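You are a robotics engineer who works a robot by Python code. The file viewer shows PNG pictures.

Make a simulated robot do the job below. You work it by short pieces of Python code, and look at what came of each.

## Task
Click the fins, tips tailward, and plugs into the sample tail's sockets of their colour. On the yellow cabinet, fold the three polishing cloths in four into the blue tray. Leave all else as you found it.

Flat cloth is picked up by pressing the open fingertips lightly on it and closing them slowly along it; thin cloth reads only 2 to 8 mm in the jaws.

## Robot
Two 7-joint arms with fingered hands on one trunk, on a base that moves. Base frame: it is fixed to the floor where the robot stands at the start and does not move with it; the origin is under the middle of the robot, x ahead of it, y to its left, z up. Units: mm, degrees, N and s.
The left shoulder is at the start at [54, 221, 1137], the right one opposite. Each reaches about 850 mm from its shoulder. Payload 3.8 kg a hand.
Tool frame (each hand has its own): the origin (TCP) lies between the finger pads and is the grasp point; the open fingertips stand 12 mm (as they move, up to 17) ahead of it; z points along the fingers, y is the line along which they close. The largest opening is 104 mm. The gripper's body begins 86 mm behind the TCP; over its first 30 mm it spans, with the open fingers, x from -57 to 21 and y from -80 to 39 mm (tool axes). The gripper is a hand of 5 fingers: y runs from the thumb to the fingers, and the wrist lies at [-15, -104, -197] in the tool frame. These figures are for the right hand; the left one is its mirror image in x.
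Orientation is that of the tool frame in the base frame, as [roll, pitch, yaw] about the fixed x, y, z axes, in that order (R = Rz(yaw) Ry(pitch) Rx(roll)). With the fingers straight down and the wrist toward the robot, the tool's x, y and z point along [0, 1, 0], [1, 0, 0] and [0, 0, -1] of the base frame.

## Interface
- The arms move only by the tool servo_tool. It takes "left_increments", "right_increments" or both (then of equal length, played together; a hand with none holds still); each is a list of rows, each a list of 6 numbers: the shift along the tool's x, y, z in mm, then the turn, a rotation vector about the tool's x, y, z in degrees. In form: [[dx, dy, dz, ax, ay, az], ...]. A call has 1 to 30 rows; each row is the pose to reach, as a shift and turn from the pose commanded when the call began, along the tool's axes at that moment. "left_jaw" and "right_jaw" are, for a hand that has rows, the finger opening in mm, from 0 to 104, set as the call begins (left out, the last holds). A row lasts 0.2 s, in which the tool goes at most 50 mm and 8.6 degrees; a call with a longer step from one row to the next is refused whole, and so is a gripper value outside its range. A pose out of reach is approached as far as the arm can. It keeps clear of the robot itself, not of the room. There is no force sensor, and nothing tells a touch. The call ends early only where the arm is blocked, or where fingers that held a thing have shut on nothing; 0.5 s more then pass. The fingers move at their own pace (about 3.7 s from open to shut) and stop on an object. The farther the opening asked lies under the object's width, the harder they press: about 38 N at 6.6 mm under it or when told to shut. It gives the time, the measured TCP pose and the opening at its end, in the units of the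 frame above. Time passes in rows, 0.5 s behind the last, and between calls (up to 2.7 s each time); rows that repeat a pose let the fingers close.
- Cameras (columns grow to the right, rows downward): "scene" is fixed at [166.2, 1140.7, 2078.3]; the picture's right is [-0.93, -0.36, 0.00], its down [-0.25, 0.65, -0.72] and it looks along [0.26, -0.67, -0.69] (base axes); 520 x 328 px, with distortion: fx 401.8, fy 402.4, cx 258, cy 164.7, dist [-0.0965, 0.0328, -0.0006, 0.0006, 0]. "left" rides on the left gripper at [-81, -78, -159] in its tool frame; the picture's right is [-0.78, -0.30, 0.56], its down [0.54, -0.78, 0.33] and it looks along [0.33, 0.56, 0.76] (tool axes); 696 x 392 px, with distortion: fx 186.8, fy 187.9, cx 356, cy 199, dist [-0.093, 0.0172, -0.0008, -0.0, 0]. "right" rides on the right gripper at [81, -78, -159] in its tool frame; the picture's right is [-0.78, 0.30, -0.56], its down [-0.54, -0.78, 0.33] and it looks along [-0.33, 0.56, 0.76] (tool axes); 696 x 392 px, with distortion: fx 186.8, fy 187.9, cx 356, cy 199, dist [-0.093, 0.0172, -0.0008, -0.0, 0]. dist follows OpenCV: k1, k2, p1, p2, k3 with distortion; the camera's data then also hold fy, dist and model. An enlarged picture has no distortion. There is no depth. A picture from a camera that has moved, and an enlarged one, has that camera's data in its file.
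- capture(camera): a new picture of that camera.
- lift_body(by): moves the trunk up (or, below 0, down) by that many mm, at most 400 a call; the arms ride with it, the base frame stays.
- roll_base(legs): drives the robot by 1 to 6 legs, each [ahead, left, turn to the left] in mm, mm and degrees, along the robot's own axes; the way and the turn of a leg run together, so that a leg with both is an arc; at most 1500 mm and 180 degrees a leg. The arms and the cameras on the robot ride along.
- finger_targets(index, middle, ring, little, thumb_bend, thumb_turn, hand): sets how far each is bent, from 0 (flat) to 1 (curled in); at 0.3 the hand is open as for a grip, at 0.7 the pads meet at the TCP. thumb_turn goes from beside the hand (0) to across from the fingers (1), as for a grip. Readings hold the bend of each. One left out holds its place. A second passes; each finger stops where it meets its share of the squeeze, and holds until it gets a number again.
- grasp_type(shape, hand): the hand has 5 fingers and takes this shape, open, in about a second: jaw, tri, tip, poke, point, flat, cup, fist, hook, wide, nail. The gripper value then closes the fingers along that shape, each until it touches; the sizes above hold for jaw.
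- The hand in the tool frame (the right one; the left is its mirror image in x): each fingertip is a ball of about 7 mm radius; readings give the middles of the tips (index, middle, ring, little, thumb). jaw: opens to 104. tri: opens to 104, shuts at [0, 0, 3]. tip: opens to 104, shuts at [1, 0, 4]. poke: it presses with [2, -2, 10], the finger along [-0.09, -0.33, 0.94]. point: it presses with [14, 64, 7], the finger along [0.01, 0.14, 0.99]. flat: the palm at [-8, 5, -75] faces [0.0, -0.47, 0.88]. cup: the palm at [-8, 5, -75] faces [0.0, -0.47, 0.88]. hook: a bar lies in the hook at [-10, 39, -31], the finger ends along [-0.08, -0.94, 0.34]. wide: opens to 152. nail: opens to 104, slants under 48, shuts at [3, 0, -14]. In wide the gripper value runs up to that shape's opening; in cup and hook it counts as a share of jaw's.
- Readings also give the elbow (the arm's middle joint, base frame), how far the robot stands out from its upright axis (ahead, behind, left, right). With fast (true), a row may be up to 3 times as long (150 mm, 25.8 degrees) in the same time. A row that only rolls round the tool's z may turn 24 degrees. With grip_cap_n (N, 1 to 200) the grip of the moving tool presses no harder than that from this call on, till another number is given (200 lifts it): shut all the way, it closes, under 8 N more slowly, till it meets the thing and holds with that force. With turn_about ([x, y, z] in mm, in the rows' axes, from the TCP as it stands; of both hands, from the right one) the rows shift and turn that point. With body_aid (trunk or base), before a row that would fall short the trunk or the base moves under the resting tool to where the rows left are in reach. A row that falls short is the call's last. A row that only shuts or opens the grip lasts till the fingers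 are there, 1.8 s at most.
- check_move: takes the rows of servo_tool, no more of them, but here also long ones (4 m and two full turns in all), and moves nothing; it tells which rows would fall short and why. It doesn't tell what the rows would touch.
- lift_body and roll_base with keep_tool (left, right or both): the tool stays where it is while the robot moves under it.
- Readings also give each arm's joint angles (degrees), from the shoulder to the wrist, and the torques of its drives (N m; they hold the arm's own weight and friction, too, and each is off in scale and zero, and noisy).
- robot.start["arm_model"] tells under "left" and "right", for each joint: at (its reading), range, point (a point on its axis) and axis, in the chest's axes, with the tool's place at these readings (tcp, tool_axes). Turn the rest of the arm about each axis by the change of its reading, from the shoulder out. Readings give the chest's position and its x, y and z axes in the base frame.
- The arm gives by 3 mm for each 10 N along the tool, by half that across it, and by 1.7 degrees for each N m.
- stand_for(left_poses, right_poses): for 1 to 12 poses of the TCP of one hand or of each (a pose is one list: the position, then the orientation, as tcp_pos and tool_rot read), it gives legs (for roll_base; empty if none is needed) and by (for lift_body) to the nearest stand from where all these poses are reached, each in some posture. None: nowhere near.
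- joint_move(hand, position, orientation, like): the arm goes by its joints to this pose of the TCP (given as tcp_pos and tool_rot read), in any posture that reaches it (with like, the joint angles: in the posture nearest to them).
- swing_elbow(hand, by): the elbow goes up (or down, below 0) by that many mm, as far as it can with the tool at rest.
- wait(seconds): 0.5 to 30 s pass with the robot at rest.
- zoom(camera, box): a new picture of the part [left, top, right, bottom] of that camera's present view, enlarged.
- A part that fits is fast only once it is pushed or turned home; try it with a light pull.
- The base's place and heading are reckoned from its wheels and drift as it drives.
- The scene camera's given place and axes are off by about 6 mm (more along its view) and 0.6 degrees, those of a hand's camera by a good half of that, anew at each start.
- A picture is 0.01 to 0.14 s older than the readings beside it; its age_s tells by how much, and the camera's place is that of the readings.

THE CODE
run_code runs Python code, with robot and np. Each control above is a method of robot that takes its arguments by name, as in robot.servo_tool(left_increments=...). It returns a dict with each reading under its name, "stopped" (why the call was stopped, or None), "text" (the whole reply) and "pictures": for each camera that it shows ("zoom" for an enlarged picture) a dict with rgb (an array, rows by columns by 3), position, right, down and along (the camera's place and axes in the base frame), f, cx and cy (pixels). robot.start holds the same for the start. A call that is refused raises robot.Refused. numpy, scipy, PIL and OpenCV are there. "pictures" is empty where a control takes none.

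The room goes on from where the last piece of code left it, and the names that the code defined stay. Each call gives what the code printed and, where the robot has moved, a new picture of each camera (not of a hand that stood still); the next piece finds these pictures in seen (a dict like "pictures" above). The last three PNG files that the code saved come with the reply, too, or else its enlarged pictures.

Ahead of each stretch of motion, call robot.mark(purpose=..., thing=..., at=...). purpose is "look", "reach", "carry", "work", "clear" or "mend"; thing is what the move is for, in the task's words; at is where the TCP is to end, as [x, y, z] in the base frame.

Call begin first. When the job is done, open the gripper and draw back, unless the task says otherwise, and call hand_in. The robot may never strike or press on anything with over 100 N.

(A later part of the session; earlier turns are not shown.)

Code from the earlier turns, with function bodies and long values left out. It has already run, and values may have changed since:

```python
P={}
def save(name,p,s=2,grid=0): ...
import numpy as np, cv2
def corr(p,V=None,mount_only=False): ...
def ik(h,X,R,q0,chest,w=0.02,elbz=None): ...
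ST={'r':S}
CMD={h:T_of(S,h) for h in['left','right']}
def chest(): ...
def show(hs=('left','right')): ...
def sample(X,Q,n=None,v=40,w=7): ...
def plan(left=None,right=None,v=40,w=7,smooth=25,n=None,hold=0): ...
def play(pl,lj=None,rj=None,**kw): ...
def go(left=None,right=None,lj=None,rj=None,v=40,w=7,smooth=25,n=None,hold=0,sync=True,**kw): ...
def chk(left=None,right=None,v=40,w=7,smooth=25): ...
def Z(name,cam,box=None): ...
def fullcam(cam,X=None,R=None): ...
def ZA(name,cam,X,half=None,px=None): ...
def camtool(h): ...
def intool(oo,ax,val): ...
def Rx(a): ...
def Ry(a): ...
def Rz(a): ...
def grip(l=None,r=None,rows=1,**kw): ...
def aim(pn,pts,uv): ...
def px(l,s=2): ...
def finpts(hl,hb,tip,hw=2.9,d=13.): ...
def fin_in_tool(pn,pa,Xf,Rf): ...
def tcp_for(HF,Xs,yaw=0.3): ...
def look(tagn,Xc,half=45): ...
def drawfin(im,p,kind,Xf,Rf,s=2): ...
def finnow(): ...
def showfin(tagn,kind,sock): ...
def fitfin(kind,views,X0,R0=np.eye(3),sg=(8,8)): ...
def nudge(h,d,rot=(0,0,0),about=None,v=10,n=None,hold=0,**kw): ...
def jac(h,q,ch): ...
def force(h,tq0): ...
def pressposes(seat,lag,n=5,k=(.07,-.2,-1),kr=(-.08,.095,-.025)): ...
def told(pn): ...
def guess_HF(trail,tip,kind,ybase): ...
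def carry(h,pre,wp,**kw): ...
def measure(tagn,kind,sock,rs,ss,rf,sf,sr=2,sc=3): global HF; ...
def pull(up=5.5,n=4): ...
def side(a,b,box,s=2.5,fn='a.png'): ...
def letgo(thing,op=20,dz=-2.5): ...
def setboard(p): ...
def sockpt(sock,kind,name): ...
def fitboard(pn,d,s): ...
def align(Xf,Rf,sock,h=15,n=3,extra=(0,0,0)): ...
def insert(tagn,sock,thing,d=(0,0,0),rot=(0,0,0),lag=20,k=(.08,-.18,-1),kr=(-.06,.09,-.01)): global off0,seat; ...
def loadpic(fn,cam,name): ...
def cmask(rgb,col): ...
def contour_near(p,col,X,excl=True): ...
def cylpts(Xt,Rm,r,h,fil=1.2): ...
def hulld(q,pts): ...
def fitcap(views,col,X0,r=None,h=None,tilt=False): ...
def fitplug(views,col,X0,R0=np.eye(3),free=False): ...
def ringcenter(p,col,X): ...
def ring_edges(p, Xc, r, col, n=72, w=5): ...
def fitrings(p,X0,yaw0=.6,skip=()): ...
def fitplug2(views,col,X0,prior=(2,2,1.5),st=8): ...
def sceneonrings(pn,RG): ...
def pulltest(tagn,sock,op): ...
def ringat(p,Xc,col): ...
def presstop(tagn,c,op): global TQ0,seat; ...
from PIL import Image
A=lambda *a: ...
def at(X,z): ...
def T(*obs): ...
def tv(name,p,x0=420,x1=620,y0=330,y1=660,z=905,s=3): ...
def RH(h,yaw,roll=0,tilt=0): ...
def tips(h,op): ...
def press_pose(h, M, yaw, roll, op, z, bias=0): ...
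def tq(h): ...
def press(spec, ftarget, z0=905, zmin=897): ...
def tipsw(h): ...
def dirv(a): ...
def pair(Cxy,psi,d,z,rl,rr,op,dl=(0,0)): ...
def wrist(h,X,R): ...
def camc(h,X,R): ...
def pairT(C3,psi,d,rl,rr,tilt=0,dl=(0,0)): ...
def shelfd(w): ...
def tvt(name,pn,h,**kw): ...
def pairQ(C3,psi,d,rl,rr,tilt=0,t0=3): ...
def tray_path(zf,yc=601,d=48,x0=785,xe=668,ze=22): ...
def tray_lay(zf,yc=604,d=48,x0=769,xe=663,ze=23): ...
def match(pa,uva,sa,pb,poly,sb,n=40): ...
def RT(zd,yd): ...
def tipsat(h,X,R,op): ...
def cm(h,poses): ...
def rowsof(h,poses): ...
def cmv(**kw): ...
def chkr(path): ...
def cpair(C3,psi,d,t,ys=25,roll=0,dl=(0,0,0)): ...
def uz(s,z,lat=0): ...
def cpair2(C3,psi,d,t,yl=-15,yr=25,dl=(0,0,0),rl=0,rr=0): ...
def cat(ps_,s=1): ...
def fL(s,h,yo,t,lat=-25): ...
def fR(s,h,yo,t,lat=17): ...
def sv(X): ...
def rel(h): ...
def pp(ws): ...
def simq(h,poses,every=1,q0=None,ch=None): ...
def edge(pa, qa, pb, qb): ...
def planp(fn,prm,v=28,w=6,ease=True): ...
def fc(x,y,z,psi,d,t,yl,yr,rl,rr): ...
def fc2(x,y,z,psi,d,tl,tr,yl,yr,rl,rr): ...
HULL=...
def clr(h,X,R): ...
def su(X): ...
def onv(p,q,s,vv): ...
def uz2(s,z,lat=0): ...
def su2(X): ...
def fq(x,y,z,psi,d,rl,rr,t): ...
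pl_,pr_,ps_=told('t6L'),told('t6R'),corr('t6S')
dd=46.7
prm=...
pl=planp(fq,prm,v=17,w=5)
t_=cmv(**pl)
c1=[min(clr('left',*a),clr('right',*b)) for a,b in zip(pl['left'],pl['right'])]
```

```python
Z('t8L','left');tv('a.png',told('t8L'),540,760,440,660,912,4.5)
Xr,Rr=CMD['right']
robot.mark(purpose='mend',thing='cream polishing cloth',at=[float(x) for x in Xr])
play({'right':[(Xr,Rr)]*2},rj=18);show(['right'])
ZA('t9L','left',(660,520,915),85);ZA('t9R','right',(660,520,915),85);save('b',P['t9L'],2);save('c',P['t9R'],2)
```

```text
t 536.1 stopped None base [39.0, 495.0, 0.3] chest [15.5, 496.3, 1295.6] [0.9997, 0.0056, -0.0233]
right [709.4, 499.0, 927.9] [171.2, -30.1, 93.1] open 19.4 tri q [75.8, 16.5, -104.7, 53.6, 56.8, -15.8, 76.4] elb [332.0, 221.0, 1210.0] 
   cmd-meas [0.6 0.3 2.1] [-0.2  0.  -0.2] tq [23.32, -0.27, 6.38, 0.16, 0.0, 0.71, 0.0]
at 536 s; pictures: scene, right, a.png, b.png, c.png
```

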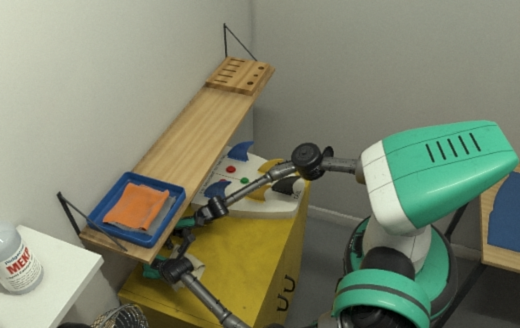

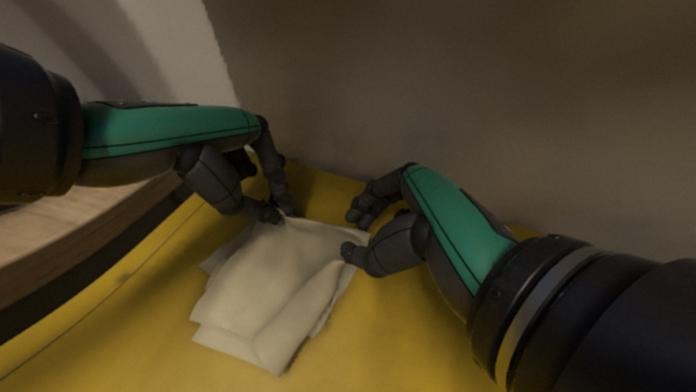

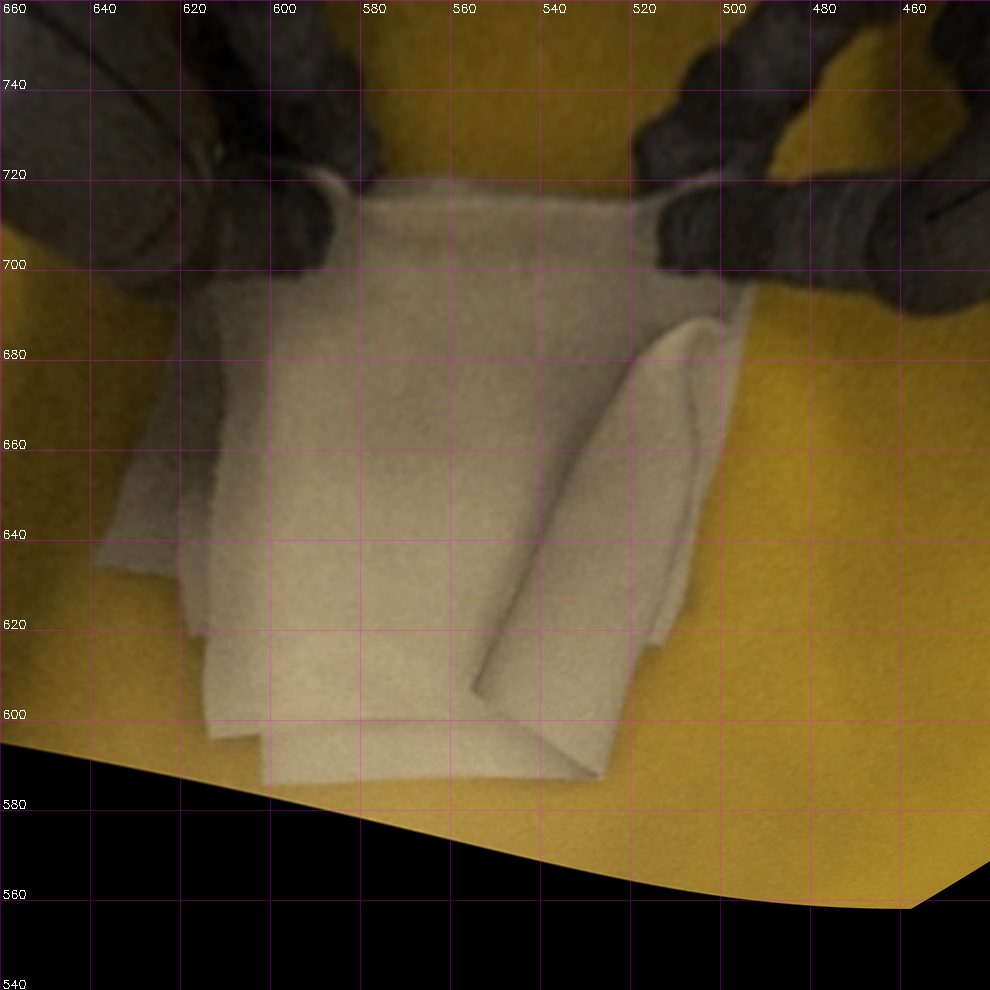

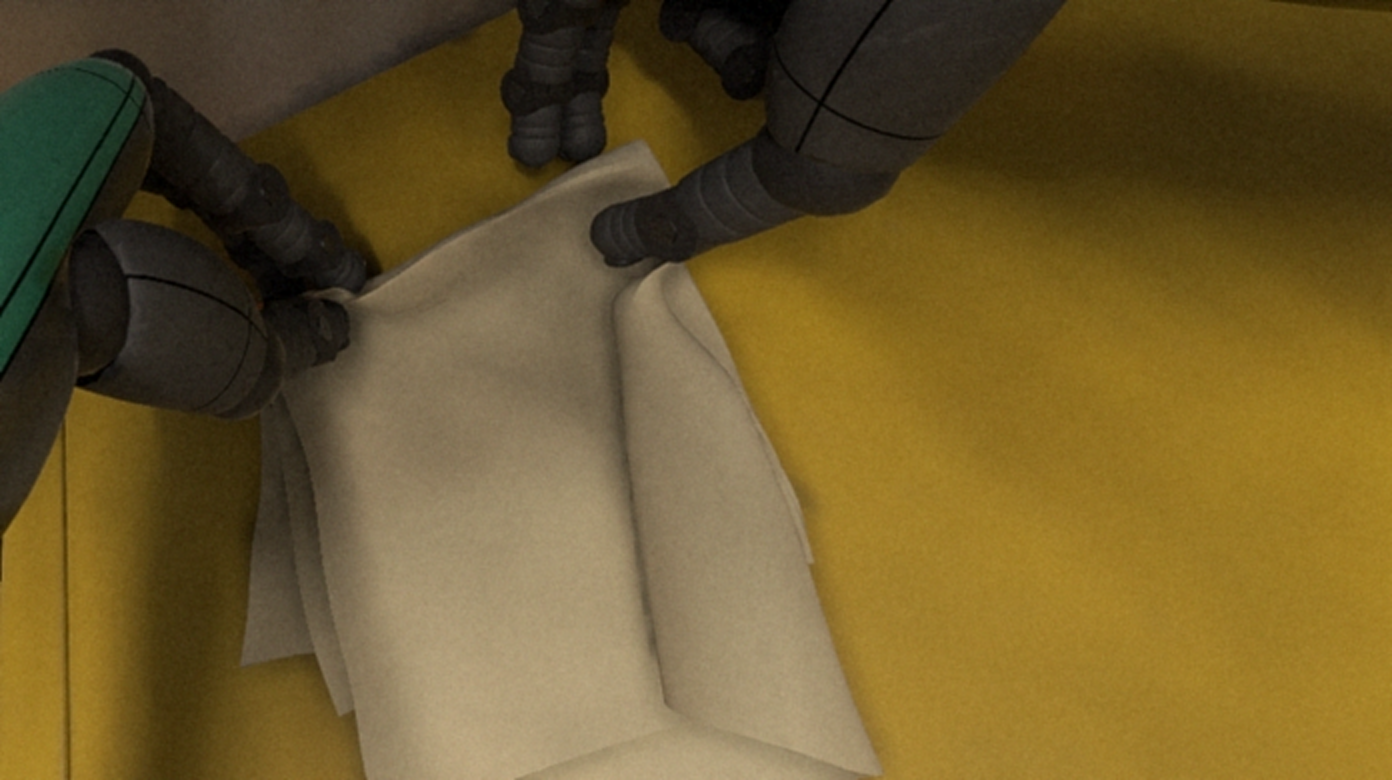

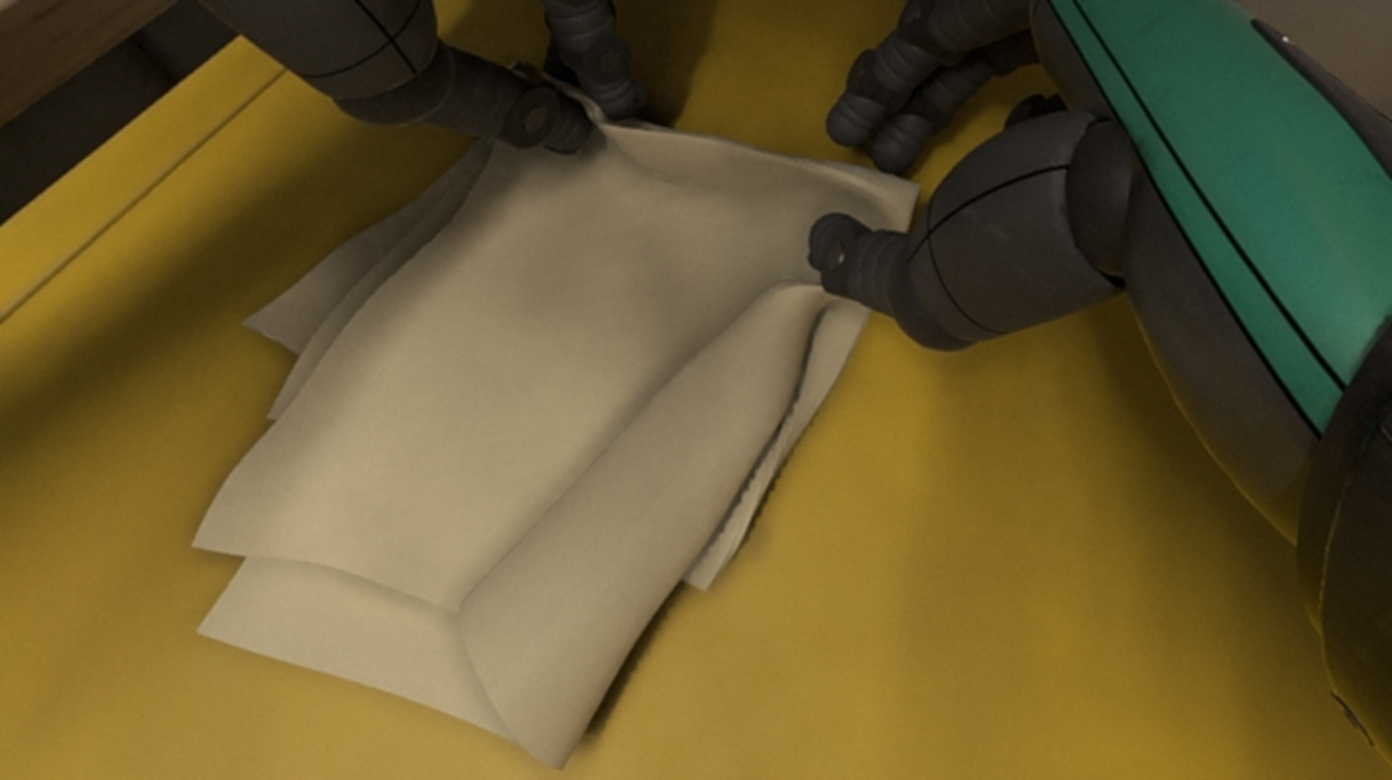

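```python
Z('u1L','left');Z('u1R','right');ZA('u1S','scene',(615,545,915),50);save('a',P['u1S'],2)
tv('b.png',told('u1R'),540,760,440,660,916,4.5)
pl_,pr_,ps_=told('t7L'),told('t7R'),corr('t7S')
print('fold corner',T((pl_,(727,628),2),(pr_,(555,590),2),(ps_,(615,374),2)))
print('crease end',T((pl_,(930,699),2),(pr_,(640,750),2),(ps_,(694,328),2)))
print('inner corner',T((pl_,(466,645),2),(pr_,(388,445),2),(ps_,(497,542),2)))
print('bottom corner',T((pl_,(367,604),2),(pr_,(364,358),2),(ps_,(424,588),2)))
print(tipsw('right'),tipsw('left'))
```

```text
fold corner (array([605.5, 551.5, 922.6]), [4.0, 2.2, 2.0])
crease end (array([588.1, 523. , 918. ]), [4.0, 2.4, 2.0])
inner corner (array([619.5, 613.8, 906.3]), [2.4, 2.2, 1.1])
bottom corner (array([635.1, 637.6, 905.9]), [3.6, 3.2, 1.1])
[[725.  507.3 930.2]
 [726.1 491.9 922.2]
 [692.1 500.6 923. ]] [[711.8 582.3 928.1]
 [717.3 601.  925.6]
 [701.  593.6 924.5]]
at 536 s; pictures: a.png, b.png
```

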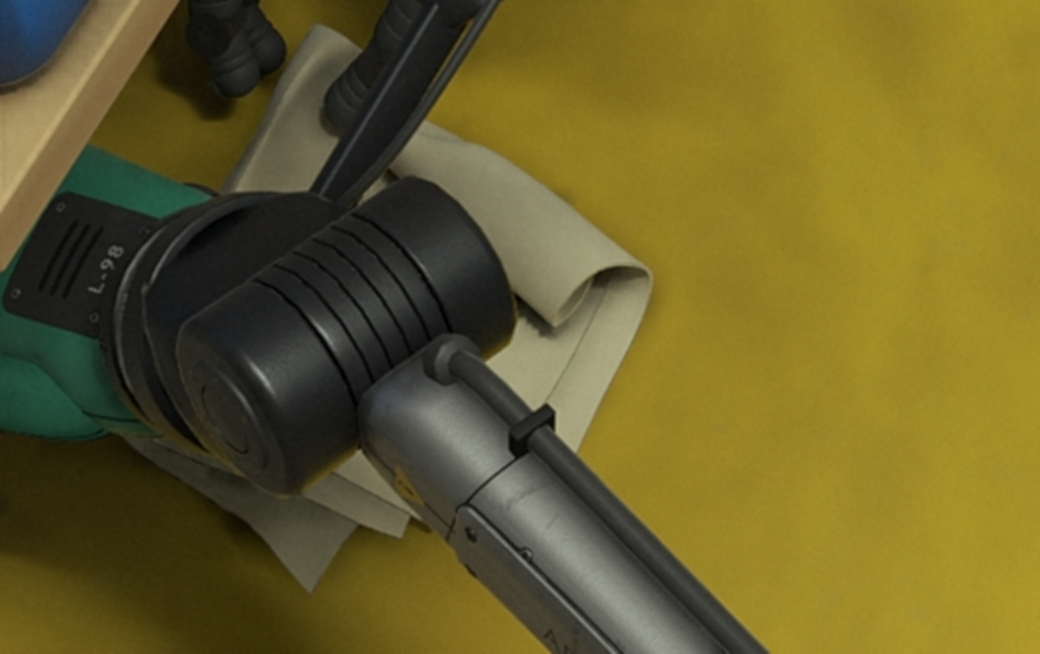

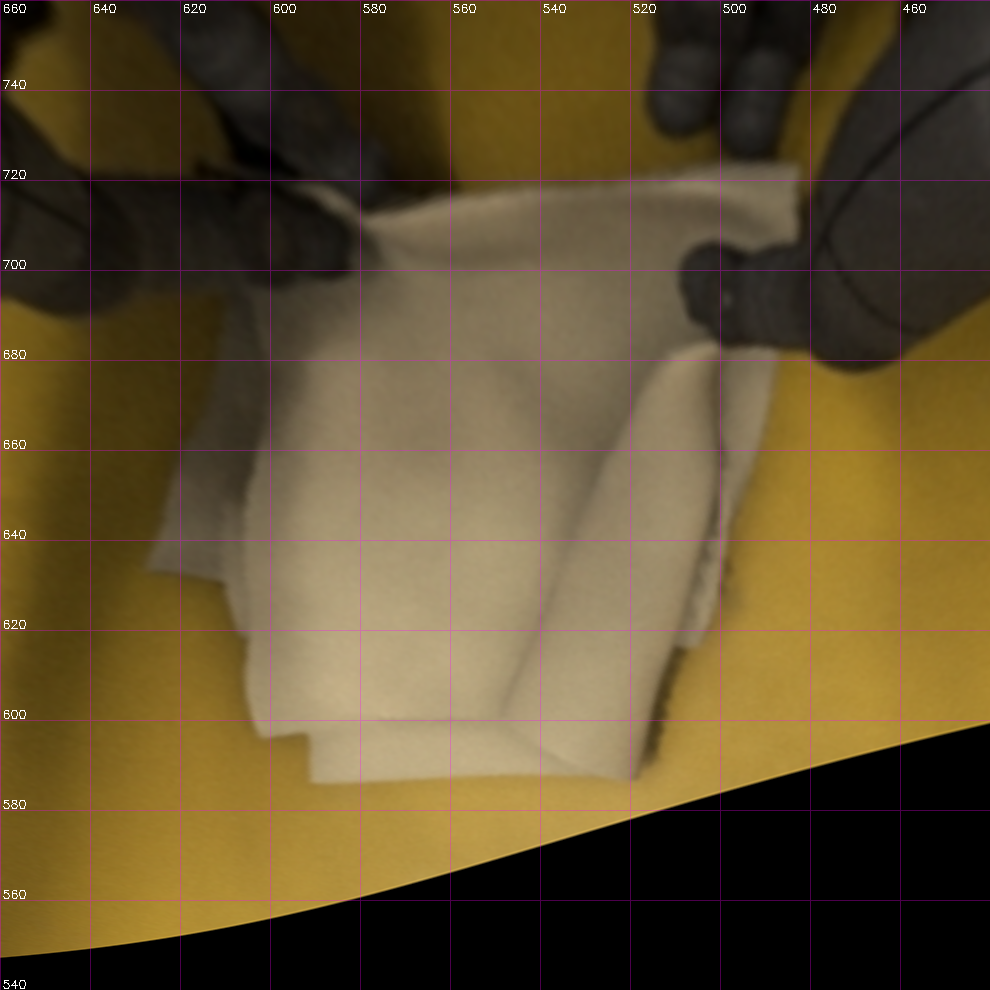

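```python
show(['left','right'])
print(P.keys())
```

```text
t 536.1 stopped None base [39.0, 495.0, 0.3] chest [15.5, 496.3, 1295.6] [0.9997, 0.0056, -0.0233]
left [710.6, 593.1, 929.0] [171.5, 15.8, 88.2] open 0.0 tri q [46.2, 15.2, -39.3, 61.1, 29.0, -45.3, 31.5] elb [272.0, 777.0, 1108.0] 
   cmd-meas [-0.6 -0.4  1. ] [-0.1  0.3  0.3] tq [16.25, -0.37, 3.97, 5.48, -0.22, 0.78, 0.03]
right [709.4, 499.0, 927.9] [171.2, -30.1, 93.1] open 19.4 tri q [75.8, 16.5, -104.7, 53.6, 56.8, -15.8, 76.4] elb [332.0, 221.0, 1210.0] 
   cmd-meas [0.6 0.3 2.1] [-0.2  0.  -0.2] tq [23.32, -0.27, 6.38, 0.16, 0.0, 0.71, 0.0]
dict_keys(['s0', 'r0', 'l0', 'z1', 'z2', 'z3', 'zr1', 'zr2', 'zl1', 'zl2', 'zs1', 't', 'zl3', 'zr3', 'sr', 'sl', 'rh', 's1', 't1', 'r1a', 'r1b', 'l1a', 'f1s', 'f1r', 'f1k', 'f2s', 'f2r', 'f3r', 'f4r', 'f4s', 'g1r', 'g1s', 'g2r', 'g2s', 'g3r', 'g3s', 'g4r', 'g4s', 'g5r', 'g5s', 'g6r', 'g6s', 'g7r', 'g7s', 'g8r', 'g8s', 'k0', 'h1r', 'h1s', 'h2r', 'h3r', 'h3s', 'i1r', 'i1s', 'i2r', 'i2s', 'i3r', 'i3s', 'i4r', 'i4s', 'i5r', 'i5s', 'j1r', 'j1s', 'j3r', 'k1r', 'k1s', 'k2r', 'k2s', 'k3pr', 'k3ps', 'k4r', 'k4s', 'l2r', 'l3r', 'm1r', 'm1s', 'm2r', 'm2s', 'm3pr', 'm3ps', 'm4r', 'm4s', 'n3r', 'o1r', 'o1s', 'o2r', 'o2s', 'o3pr', 'o3ps', 'o4r', 'o4s', 'q_l', 'q_r', 'q_s', 'w1', 'w2', 'p1r', 'p1s', 'p2r', 'p2s', 'p3r', 'p3s', 'r2a', 'c_or', 'c_gr', 'c_cr', 'r1r', 'r1s', 'r1w', 'r3r', 'r3s', 'r4r', 'r4s', 'r4b', 'r5r', 'r5s', 'r6r', 'r6s', 'r7r', 'r7s', 'r8r', 'r8s', 'r8b', 'r9r', 'r9s', 'r10ar', 'r10as', 'r10br', 'r10bs', 's1r', 's1s', 's3r', 's3s', 't1b', 't1r', 't1s', 't2r', 't2s', 't3r', 't3s', 't4ar', 't4as', 't4br', 't4bs', 'u1r', 'u1s', 'u3r', 'u3s', 'v1b', 'v1r', 'v1s', 'v2r', 'v2s', 'v3r', 'v3s', 'v4ar', 'v4as', 'v4br', 'v4bs', 'c_all', 'g1l', 'g2l', 'g3l', 'g4l', 'h1l',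 'h2l', 'h2s', 'k1l', 'k1L', 'k1R', 'k2l', 'k3r', 'k3s', 'k2L', 'k2R', 'tr', 'trl', 'trr', 'trs', 'o1l', 'o2l', 'o3R', 'o3L', 'o3r', 'o3l', 'o3s', 'o4l', 'pl_r', 'pr_l', 'pl_l', 'pr_r', 'm1l', 'm2l', 'm3l', 'm3r', 'm3s', 'm4l', 'm5l', 'm5r', 'm6l', 'm6r', 'm6s', 'm7l', 'm7r', 'm8l', 'm8r', 'm9l', 'm9r', 'n1l', 'n1r', 'n1s', 'n2l', 'n2r', 'n2s', 'n3l', 'n3s', 'n4l', 'n4r', 'n4s', 'n5l', 'n5r', 'n5s', 'p0s', 'p2l', 'p3l', 'p4s', 'p4l', 'p4r', 'p5l', 'p5r', 'p6l', 'p7l', 'p7r', 'p8r', 'p8l', 'p8s', 'p9r', 'p9l', 'p9s', 'q1r', 'q1l', 'q1s', 'q2l', 'q2r', 'q2s', 'q2L', 'q2R', 'q3l', 'q3r', 'q4l', 'q4r', 'q4s', 'q5l', 'q5r', 'q5s', 'q6l', 'q6r', 'r1S', 'r2l', 'r2r', 'r2s', 'r3l', 'r4s2', 'r4l', 'r5l', 'r6l', 'r6l2', 'r7l', 'r8l', 's5s', 's6s', 's7l', 's7r', 's7s', 's8s', 's8l', 's8r', 't1L', 't1R', 't1S', 't2L', 't2R', 't3L', 't3R', 't4L', 't4R', 't5L', 't5R', 't5S', 't6L', 't6R', 't6S', 't7L', 't7R', 't7S', 't8L', 't9L', 't9R', 'u1L', 'u1R', 'u1S'])
at 536 s; pictures: none, as the robot has not moved
```

```python
ZA('w1R','right',(650,530,915),half=110); save('a',P['w1R'],2)
ZA('w1L','left',(650,540,915),half=110); save('b',P['w1L'],2)
ZA('w1S','scene',(650,550,915),half=150); save('c',P['w1S'],2)
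```

```text
at 536 s; pictures: a.png, b.png, c.png
```

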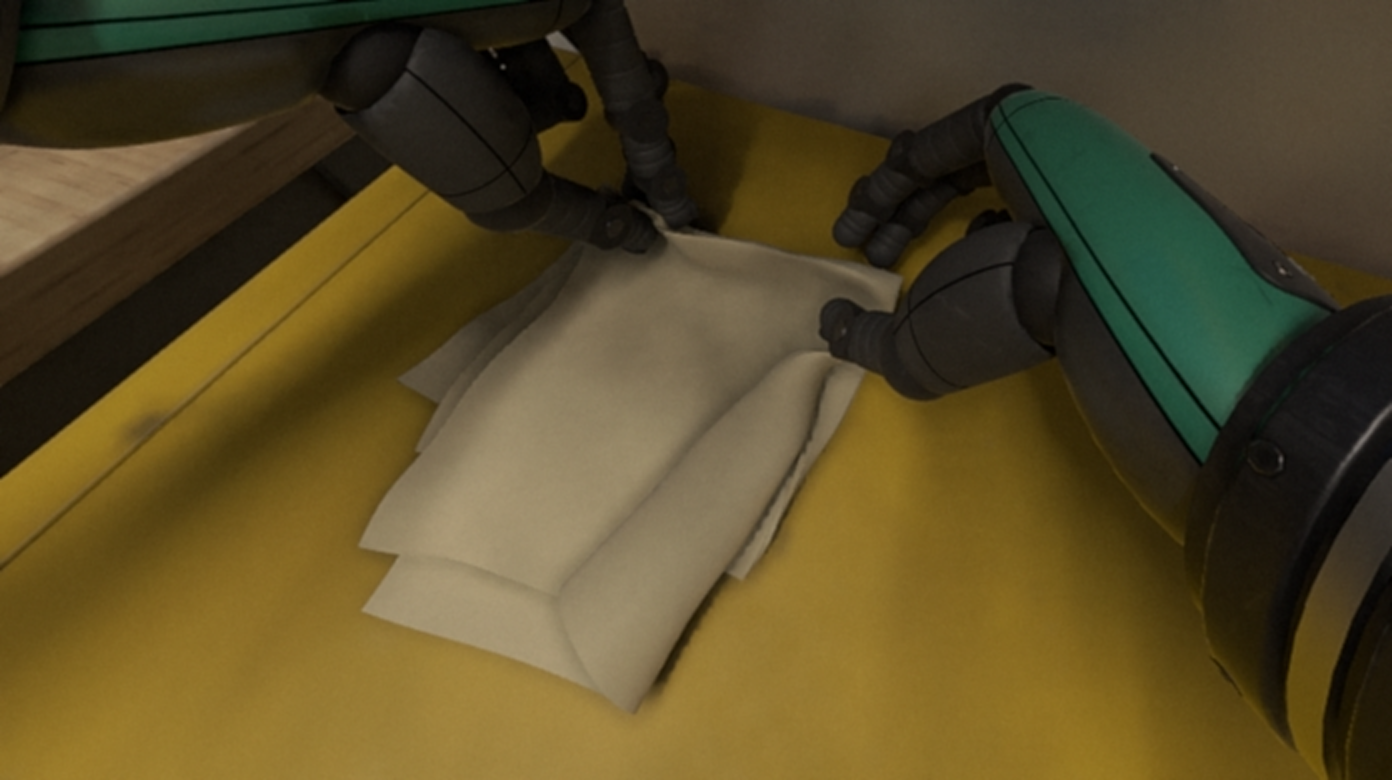

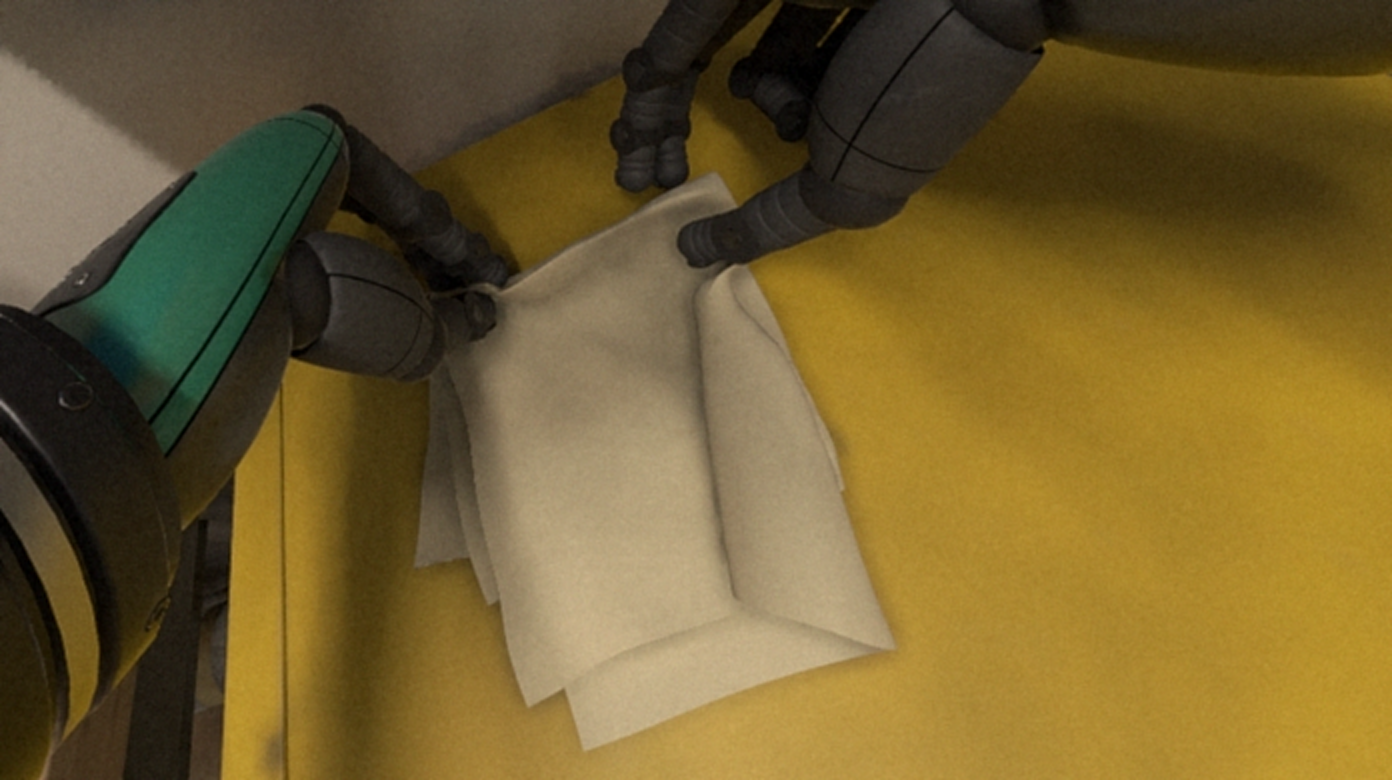

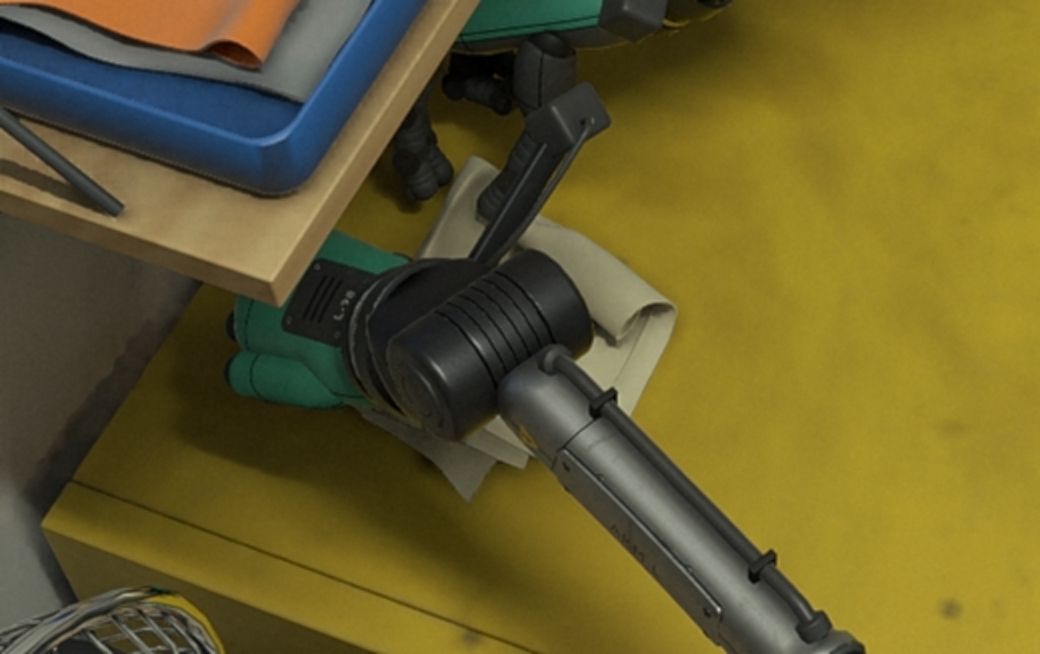

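```python
def sheet(names,fn,cols=2):
    ims=[]
    for n in names:
        im=cv2.resize(P[n]['rgb'],(696,392)).copy();cv2.putText(im,n,(5,20),0,0.7,(255,0,255),2);ims.append(im)
    while len(ims)%cols: ims.append(np.zeros_like(ims[0]))
    Image.fromarray(np.vstack([np.hstack(ims[i:i+cols]) for i in range(0,len(ims),cols)])).save(fn)
sheet(['t1L','t1R','t2L','t2R','t3L','t3R'],'a.png')
sheet(['t4L','t4R','t5L','t5R','t6L','t6R'],'b.png')
sheet(['t7L','t7R','t9L','t9R','u1L','u1R'],'c.png')
```

```text
at 536 s; pictures: a.png, b.png, c.png
```

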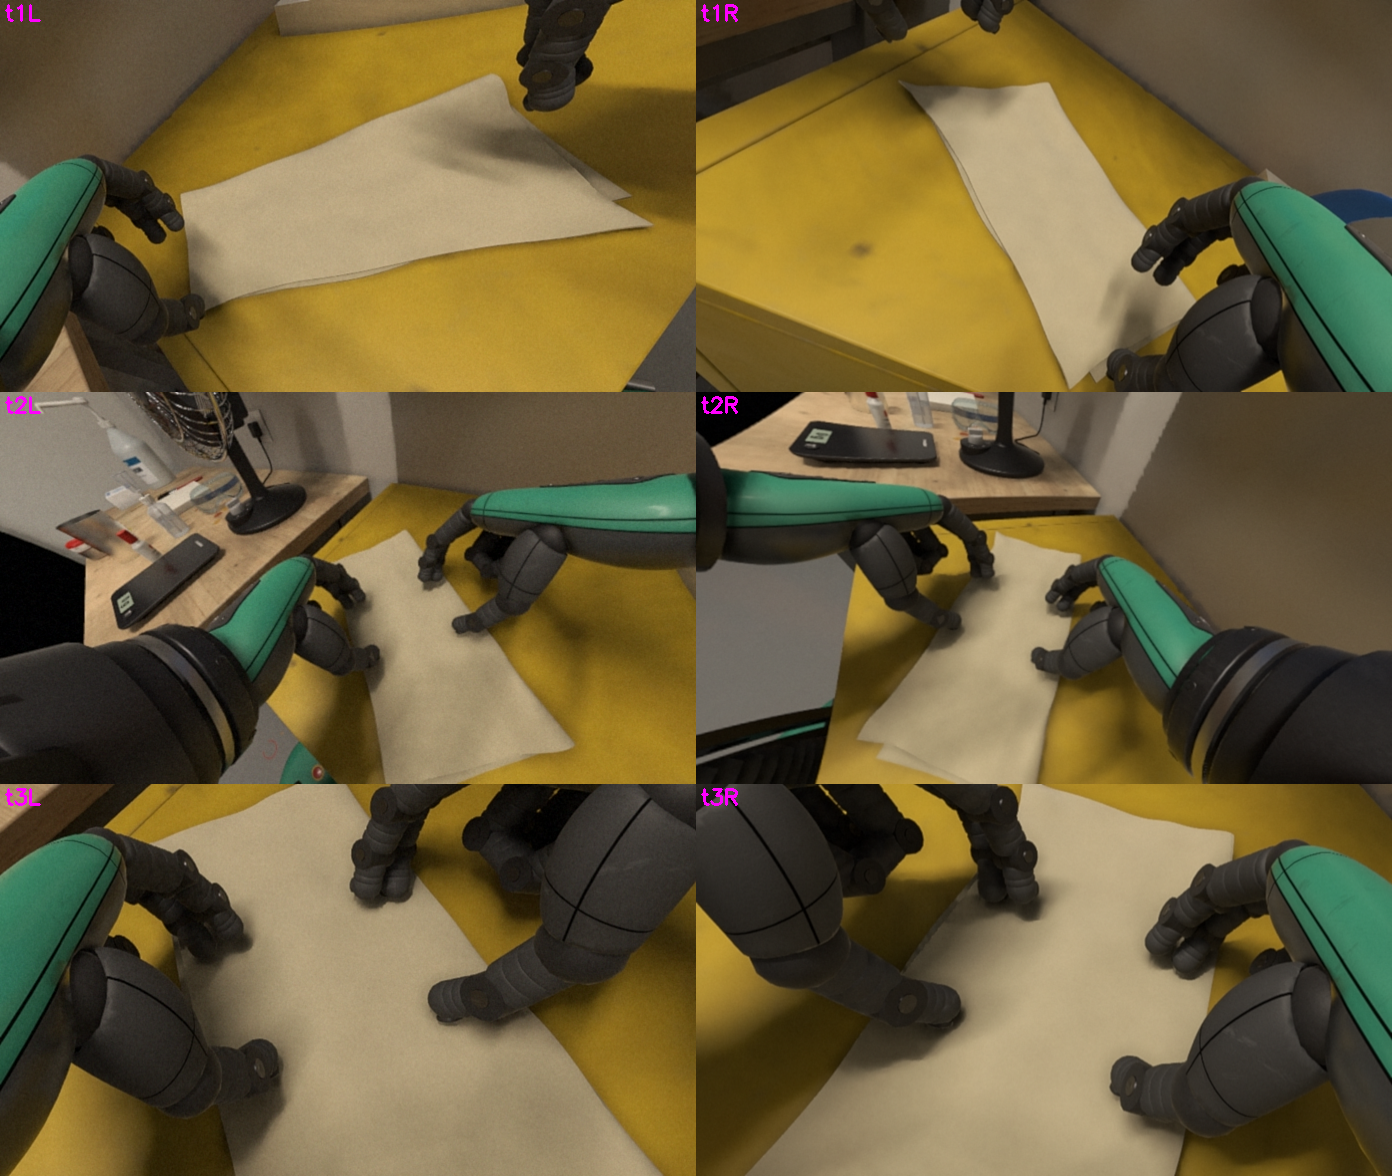

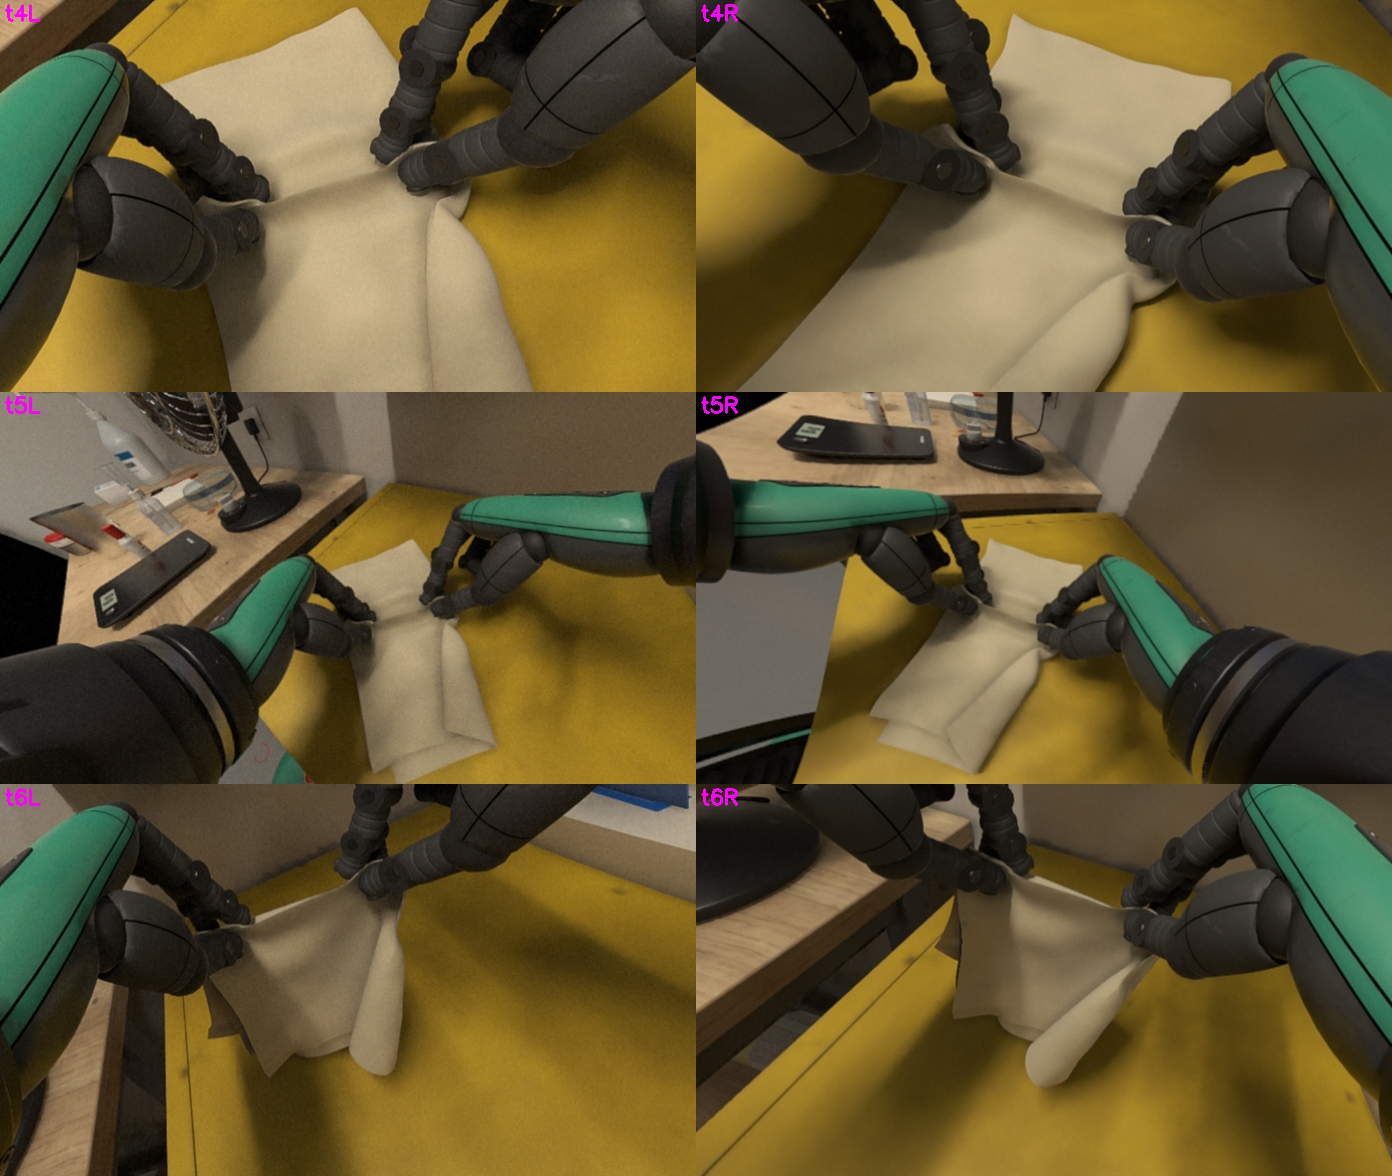

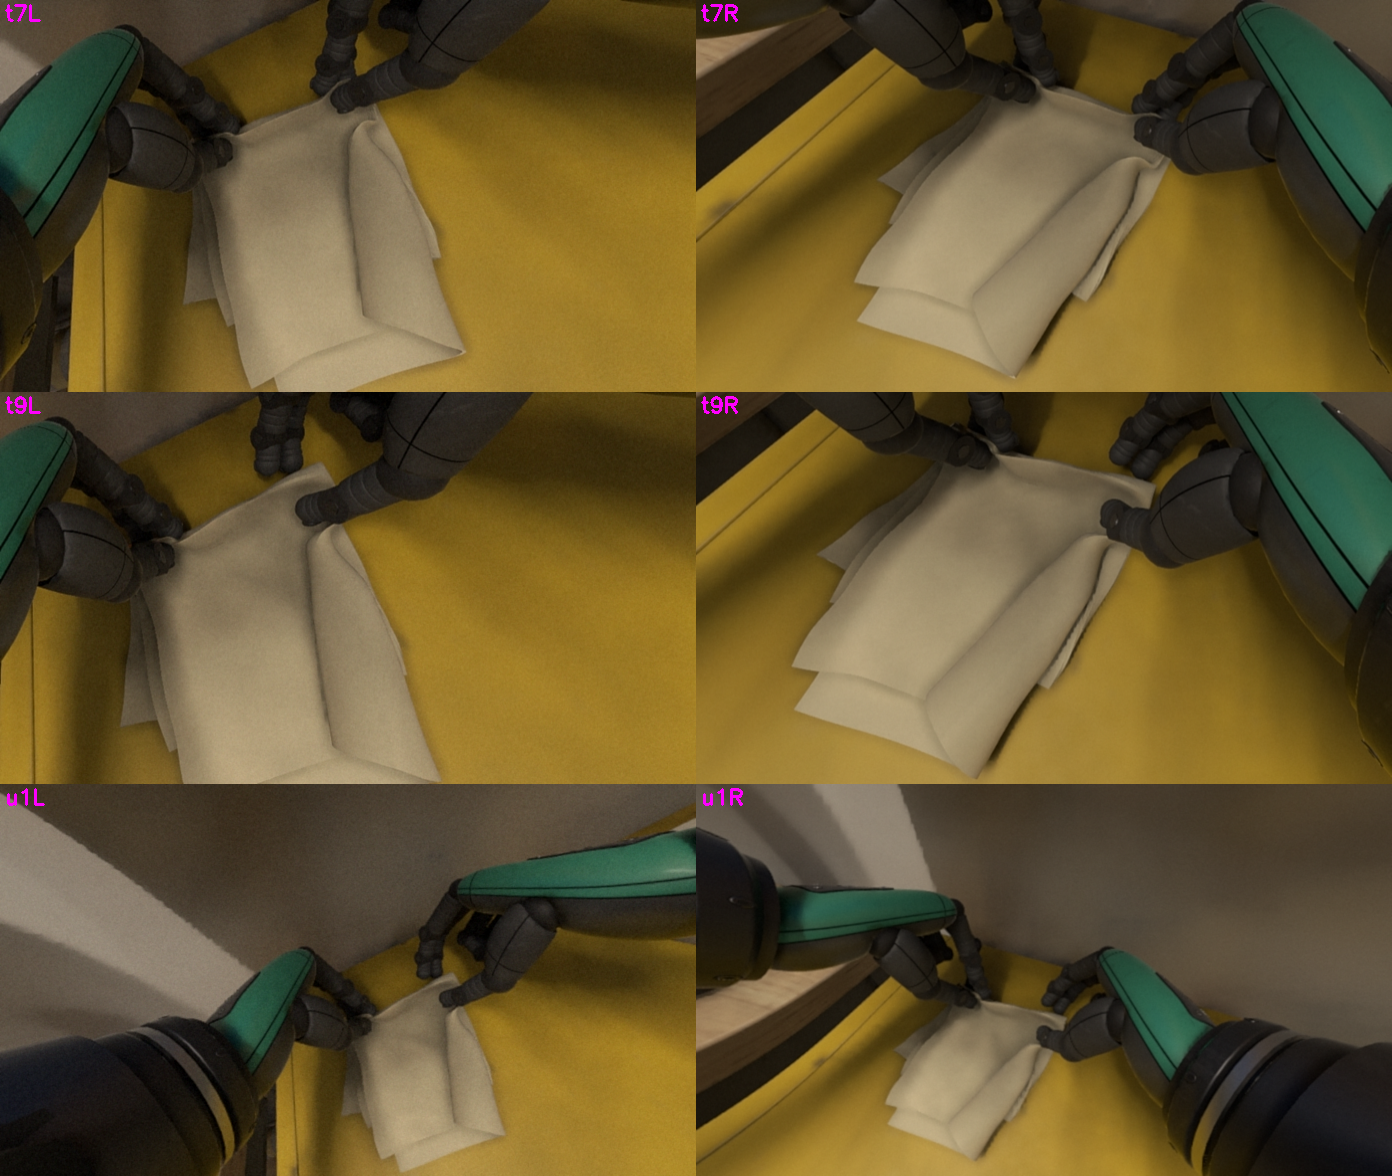

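```python
XL,RL=CMD['left']
print('left cam',camc('left',XL,RL).round(),'wrist',wrist('left',XL,RL).round(), 'tipsL',tipsw('left'),'tipsR',tipsw('right'))
print(HULL)
def rake_pose(F,z,yaw,roll,tilt,op=40):
    ti,tm,tt=tips('right',op);R=RH('right',yaw,roll,tilt)
    c=R@((ti+tm)/2);zf=min((R@ti)[2],(R@tm)[2])
    return A(F[0]-c[0],F[1]-c[1],z+7.5-zf),R
def hh(XR,RR,XL=XL,RL=RL):
    d=[]
    for p,r in HULL:
        a=XR+RR@A(-p[0],p[1],p[2])
        for p2,r2 in HULL:
            b=XL+RL@A(*p2);d.append(np.linalg.norm(a-b)-r-r2)
    return min(d)
for yaw in (40,50,60,70):
  for roll in (5,15,25):
    for tilt in (-3,):
        X,R=rake_pose((632,560),913,yaw,roll,tilt)
        ti,tm,tt=tips('right',40)
        q,e,pts=ik('right',X,R,np.array(ST['r']['right_joint angles']),chest())
        print(yaw,roll,X.round(),'tips z',[(X+R@t).round().tolist() for t in (ti,tm,tt)],'cam',camc('right',X,R).round(),'dcam',round(np.linalg.norm(camc('right',X,R)-camc('left',XL,RL))),'dwr',round(np.linalg.norm(camc('right',X,R)-wrist('left',XL,RL))),'hh',round(hh(X,R)),q.round(),round(e,1))
```

```text
left cam [ 603.  557. 1105.] wrist [ 581.  660. 1099.] tipsL [[711.8 582.3 928.1]
 [717.3 601.  925.6]
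 [701.  593.6 924.5]] tipsR [[725.  507.3 930.2]
 [726.1 491.9 922.2]
 [692.1 500.6 923. ]]
[((-20, 15, 0), 6), ((-20, 38, -35), 6), ((-20, 42, -60), 6), ((-20, 38, -86), 6), ((-20, 15, -116), 6), ((20, 15, 0), 6), ((20, 38, -35), 6), ((20, 42, -60), 6), ((20, 38, -86), 6), ((20, 15, -116), 6), ((54, 15, 0), 6), ((54, 38, -35), 6), ((54, 42, -60), 6), ((54, 38, -86), 6), ((54, 15, -116), 6), ((15, -35, -140), 36), ((15, -70, -170), 42), ((15, -104, -197), 50)]
40 5 [612. 542. 927.] tips z [[626.0, 567.0, 922.0], [638.0, 553.0, 920.0], [591.0, 525.0, 925.0]] cam [ 511.  548. 1109.] dcam 92 dwr 132 hh 39 [  79.   14. -100.   62.   82.  -39.   14.] 0.0
40 15 [612. 542. 928.] tips z [[626.0, 567.0, 925.0], [638.0, 553.0, 920.0], [591.0, 525.0, 927.0]] cam [ 532.  522. 1119.] dcam 80 dwr 147 hh 46 [ 72.  14. -87.  56.  91. -43.  -1.] 0.0
40 25 [613. 541. 929.] tips z [[627.0, 566.0, 928.0], [637.0, 554.0, 920.0], [592.0, 524.0, 928.0]] cam [ 554.  496. 1124.] dcam 80 dwr 168 hh 57 [ 66.  11. -75.  46.  98. -50. -13.] 0.0
50 5 [615. 539. 927.] tips z [[625.0, 566.0, 922.0], [639.0, 554.0, 920.0], [598.0, 519.0, 925.0]] cam [ 514.  527. 1109.] dcam 93 dwr 149 hh 39 [ 74.  13. -91.  56.  88. -44.  -9.] 0.0
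50 15 [616. 539. 928.] tips z [[625.0, 566.0, 925.0], [639.0, 554.0, 920.0], [598.0, 518.0, 927.0]] cam [ 540.  506. 1119.] dcam 82 dwr 161 hh 44 [ 69.   9. -79.  45.  95. -51. -21.] 0.1
50 25 [617. 538. 929.] tips z [[626.0, 565.0, 928.0], [638.0, 555.0, 920.0], [599.0, 518.0, 928.0]] cam [ 567.  483. 1124.] dcam 84 dwr 179 hh 45 [ 68.   0. -67.  24. 101. -61. -35.] 0.1
60 5 [619. 537. 927.] tips z [[624.0, 564.0, 922.0], [640.0, 556.0, 920.0], [605.0, 513.0, 925.0]] cam [ 522.  507. 1109.] dcam 95 dwr 164 hh 39 [ 71.   9. -83.  47.  93. -50. -29.] 0.0
60 15 [620. 536. 928.] tips z [[624.0, 564.0, 925.0], [640.0, 556.0, 920.0], [606.0, 513.0, 927.0]] cam [ 551.  490. 1119.] dcam 85 dwr 173 hh 35 [ 70.  -1. -71.  26.  98. -61. -42.] 0.1
60 25 [621. 536. 929.] tips z [[625.0, 564.0, 928.0], [639.0, 556.0, 920.0], [607.0, 512.0, 928.0]] cam [ 581.  473. 1124.] dcam 89 dwr 188 hh 33 [ 72.  -6. -75.  11. 113. -65. -49.] 13.7
70 5 [623. 535. 927.] tips z [[624.0, 563.0, 922.0], [640.0, 557.0, 920.0], [614.0, 509.0, 925.0]] cam [ 533.  489. 1109.] dcam 97 dwr 178 hh 32 [ 70.   2. -75.  33.  96. -58. -48.] 0.1
70 15 [624. 534. 928.] tips z [[624.0, 563.0, 925.0], [640.0, 557.0, 920.0], [615.0, 509.0, 927.0]] cam [ 564.  477. 1119.] dcam 89 dwr 184 hh 26 [ 73.  -7. -75.  11. 107. -65. -59.] 11.2
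70 25 [625. 534. 929.] tips z [[624.0, 563.0, 928.0], [640.0, 557.0, 920.0], [615.0, 509.0, 928.0]] cam [ 597.  466. 1124.] dcam 93 dwr 196 hh 22 [ 75.  -6. -99.  11. 137. -66. -58.] 29.7
at 536 s; pictures: none, as the robot has not moved
```

```python
X0,R0=CMD['right']
S=rake_pose((632,556),914,48,5,-5,56)
w1=(X0+A(-8,0,20),RH('right',4,27,6))
w2=(S[0]+A(22,-2,30),RH('right',36,10,-3))
w3=(S[0]+A(2,3,10),S[1])
pl=plan(right=[w1,w2,w3],v=28,w=6,smooth=18)
print(len(pl['right']),cmv(**pl)[:80])
for X,R in pl['right']: print(X.round(),round(np.linalg.norm(camc('right',X,R)-camc('left',XL,RL))),round(np.linalg.norm(camc('right',X,R)-wrist('left',XL,RL))),round(hh(X,R)))
simq('right',pl['right'],3)
ti,tm,tt=tips('right',56);print([(S[0]+S[1]@t).round().tolist() for t in (ti,tm,tt)])
```

```text
12 every row is in reach
right fingertips at the last pose, as now bent (base frame
[704. 500. 941.] 66 170 46
[695. 502. 950.] 66 167 47
[686. 506. 952.] 65 163 48
[676. 510. 953.] 65 159 50
[666. 514. 955.] 66 155 55
[657. 518. 956.] 69 152 61
[647. 522. 957.] 73 149 58
[637. 525. 958.] 77 147 54
[628. 529. 955.] 82 146 44
[620. 531. 948.] 87 147 39
[614. 532. 942.] 92 148 38
[611. 533. 939.] 94 149 38
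r [704. 500. 941.] [  79.   17. -106.   56.   63.  -19.   70.] 0.0 elb [ 335.  218. 1224.] wr [ 584.  392. 1095.]
r [676. 510. 953.] [  81.   18. -104.   59.   83.  -26.   40.] 0.0 elb [ 338.  214. 1237.] wr [ 585.  401. 1126.]
r [647. 522. 957.] [  82.   17. -101.   60.   91.  -35.   18.] 0.0 elb [ 340.  221. 1241.] wr [ 586.  419. 1146.]
r [620. 531. 948.] [  81.   14. -100.   59.   94.  -41.    2.] 0.0 elb [ 342.  233. 1239.] wr [ 581.  440. 1148.]
r [611. 533. 939.] [  81.   14. -100.   59.   95.  -42.   -4.] 0.0 elb [ 341.  237. 1236.] wr [ 578.  447. 1143.]
[[625.0, 562.0, 923.0], [639.0, 550.0, 922.0], [586.0, 504.0, 930.0]]
at 536 s; pictures: scene
```

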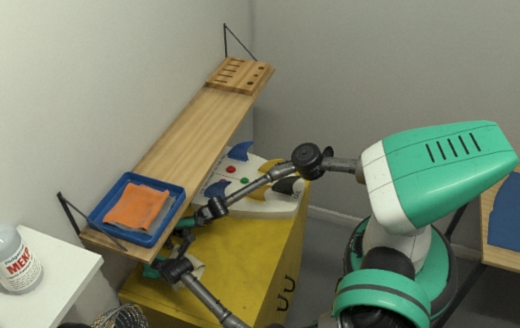

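```python
w1=(X0+A(-8,-7,20),RH('right',4,27,6))
w2=(S[0]+A(22,-7,30),RH('right',36,10,-3))
pl=plan(right=[w1,w2,w3],v=28,w=6,smooth=18)
print(min(round(np.linalg.norm(camc('right',X,R)-camc('left',XL,RL))) for X,R in pl['right']))
robot.mark(purpose='mend',thing='cream polishing cloth: curled edge',at=[float(v) for v in S[0]])
r=play(pl,rj=56)
show(['right']);print(tipsw('right'))
ZA('w2R','right',(630,535,915),half=100); save('a',P['w2R'],2)
ZA('w2L','left',(630,535,915),half=100); save('b',P['w2L'],2)
tvt('c.png','w2R','right',box=(540,760,440,660,4),z=912)
```

```text
70
t 539.6 stopped None base [39.0, 495.0, 0.3] chest [15.8, 496.4, 1294.1] [0.9997, 0.0056, -0.024]
right [610.3, 532.7, 938.2] [-174.9, -5.2, 137.9] open 55.1 tri q [82.9, 13.3, -104.1, 59.3, 98.4, -40.3, -3.6] elb [342.9, 237.0, 1242.9] 
   cmd-meas [1.1 0.2 1.3] [-0.1 -0.2  0.1] tq [23.68, -0.13, 7.35, -0.1, 0.29, 0.57, 0.01]
[[626.8 563.6 932.3]
 [639.4 552.8 929.5]
 [585.9 505.7 938.1]]
Traceback (most recent call last):
  File "code249", line 8, in <module>
    ZA('w2R','right',(630,535,915),half=100); save('a',P['w2R'],2)
    ~~^^^^^^^^^^^^^^^^^^^^^^^^^^^^^^^^^^^^^^
  File "code12", line 94, in ZA
    p=fullcam(cam);u,v=proj(p,X);H,W=p['rgb'].shape[:2]
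  File "code12", line 88, in fullcam
    p={k:v for k,v in S['pictures'][cam].items()};p['cam']=cam;p['pose']=None;p.pop('corrected',None)
                      ~^^^^^^^^^^^^
TypeError: tuple indices must be integers or slices, not str
at 540 s; pictures: scene, right
```

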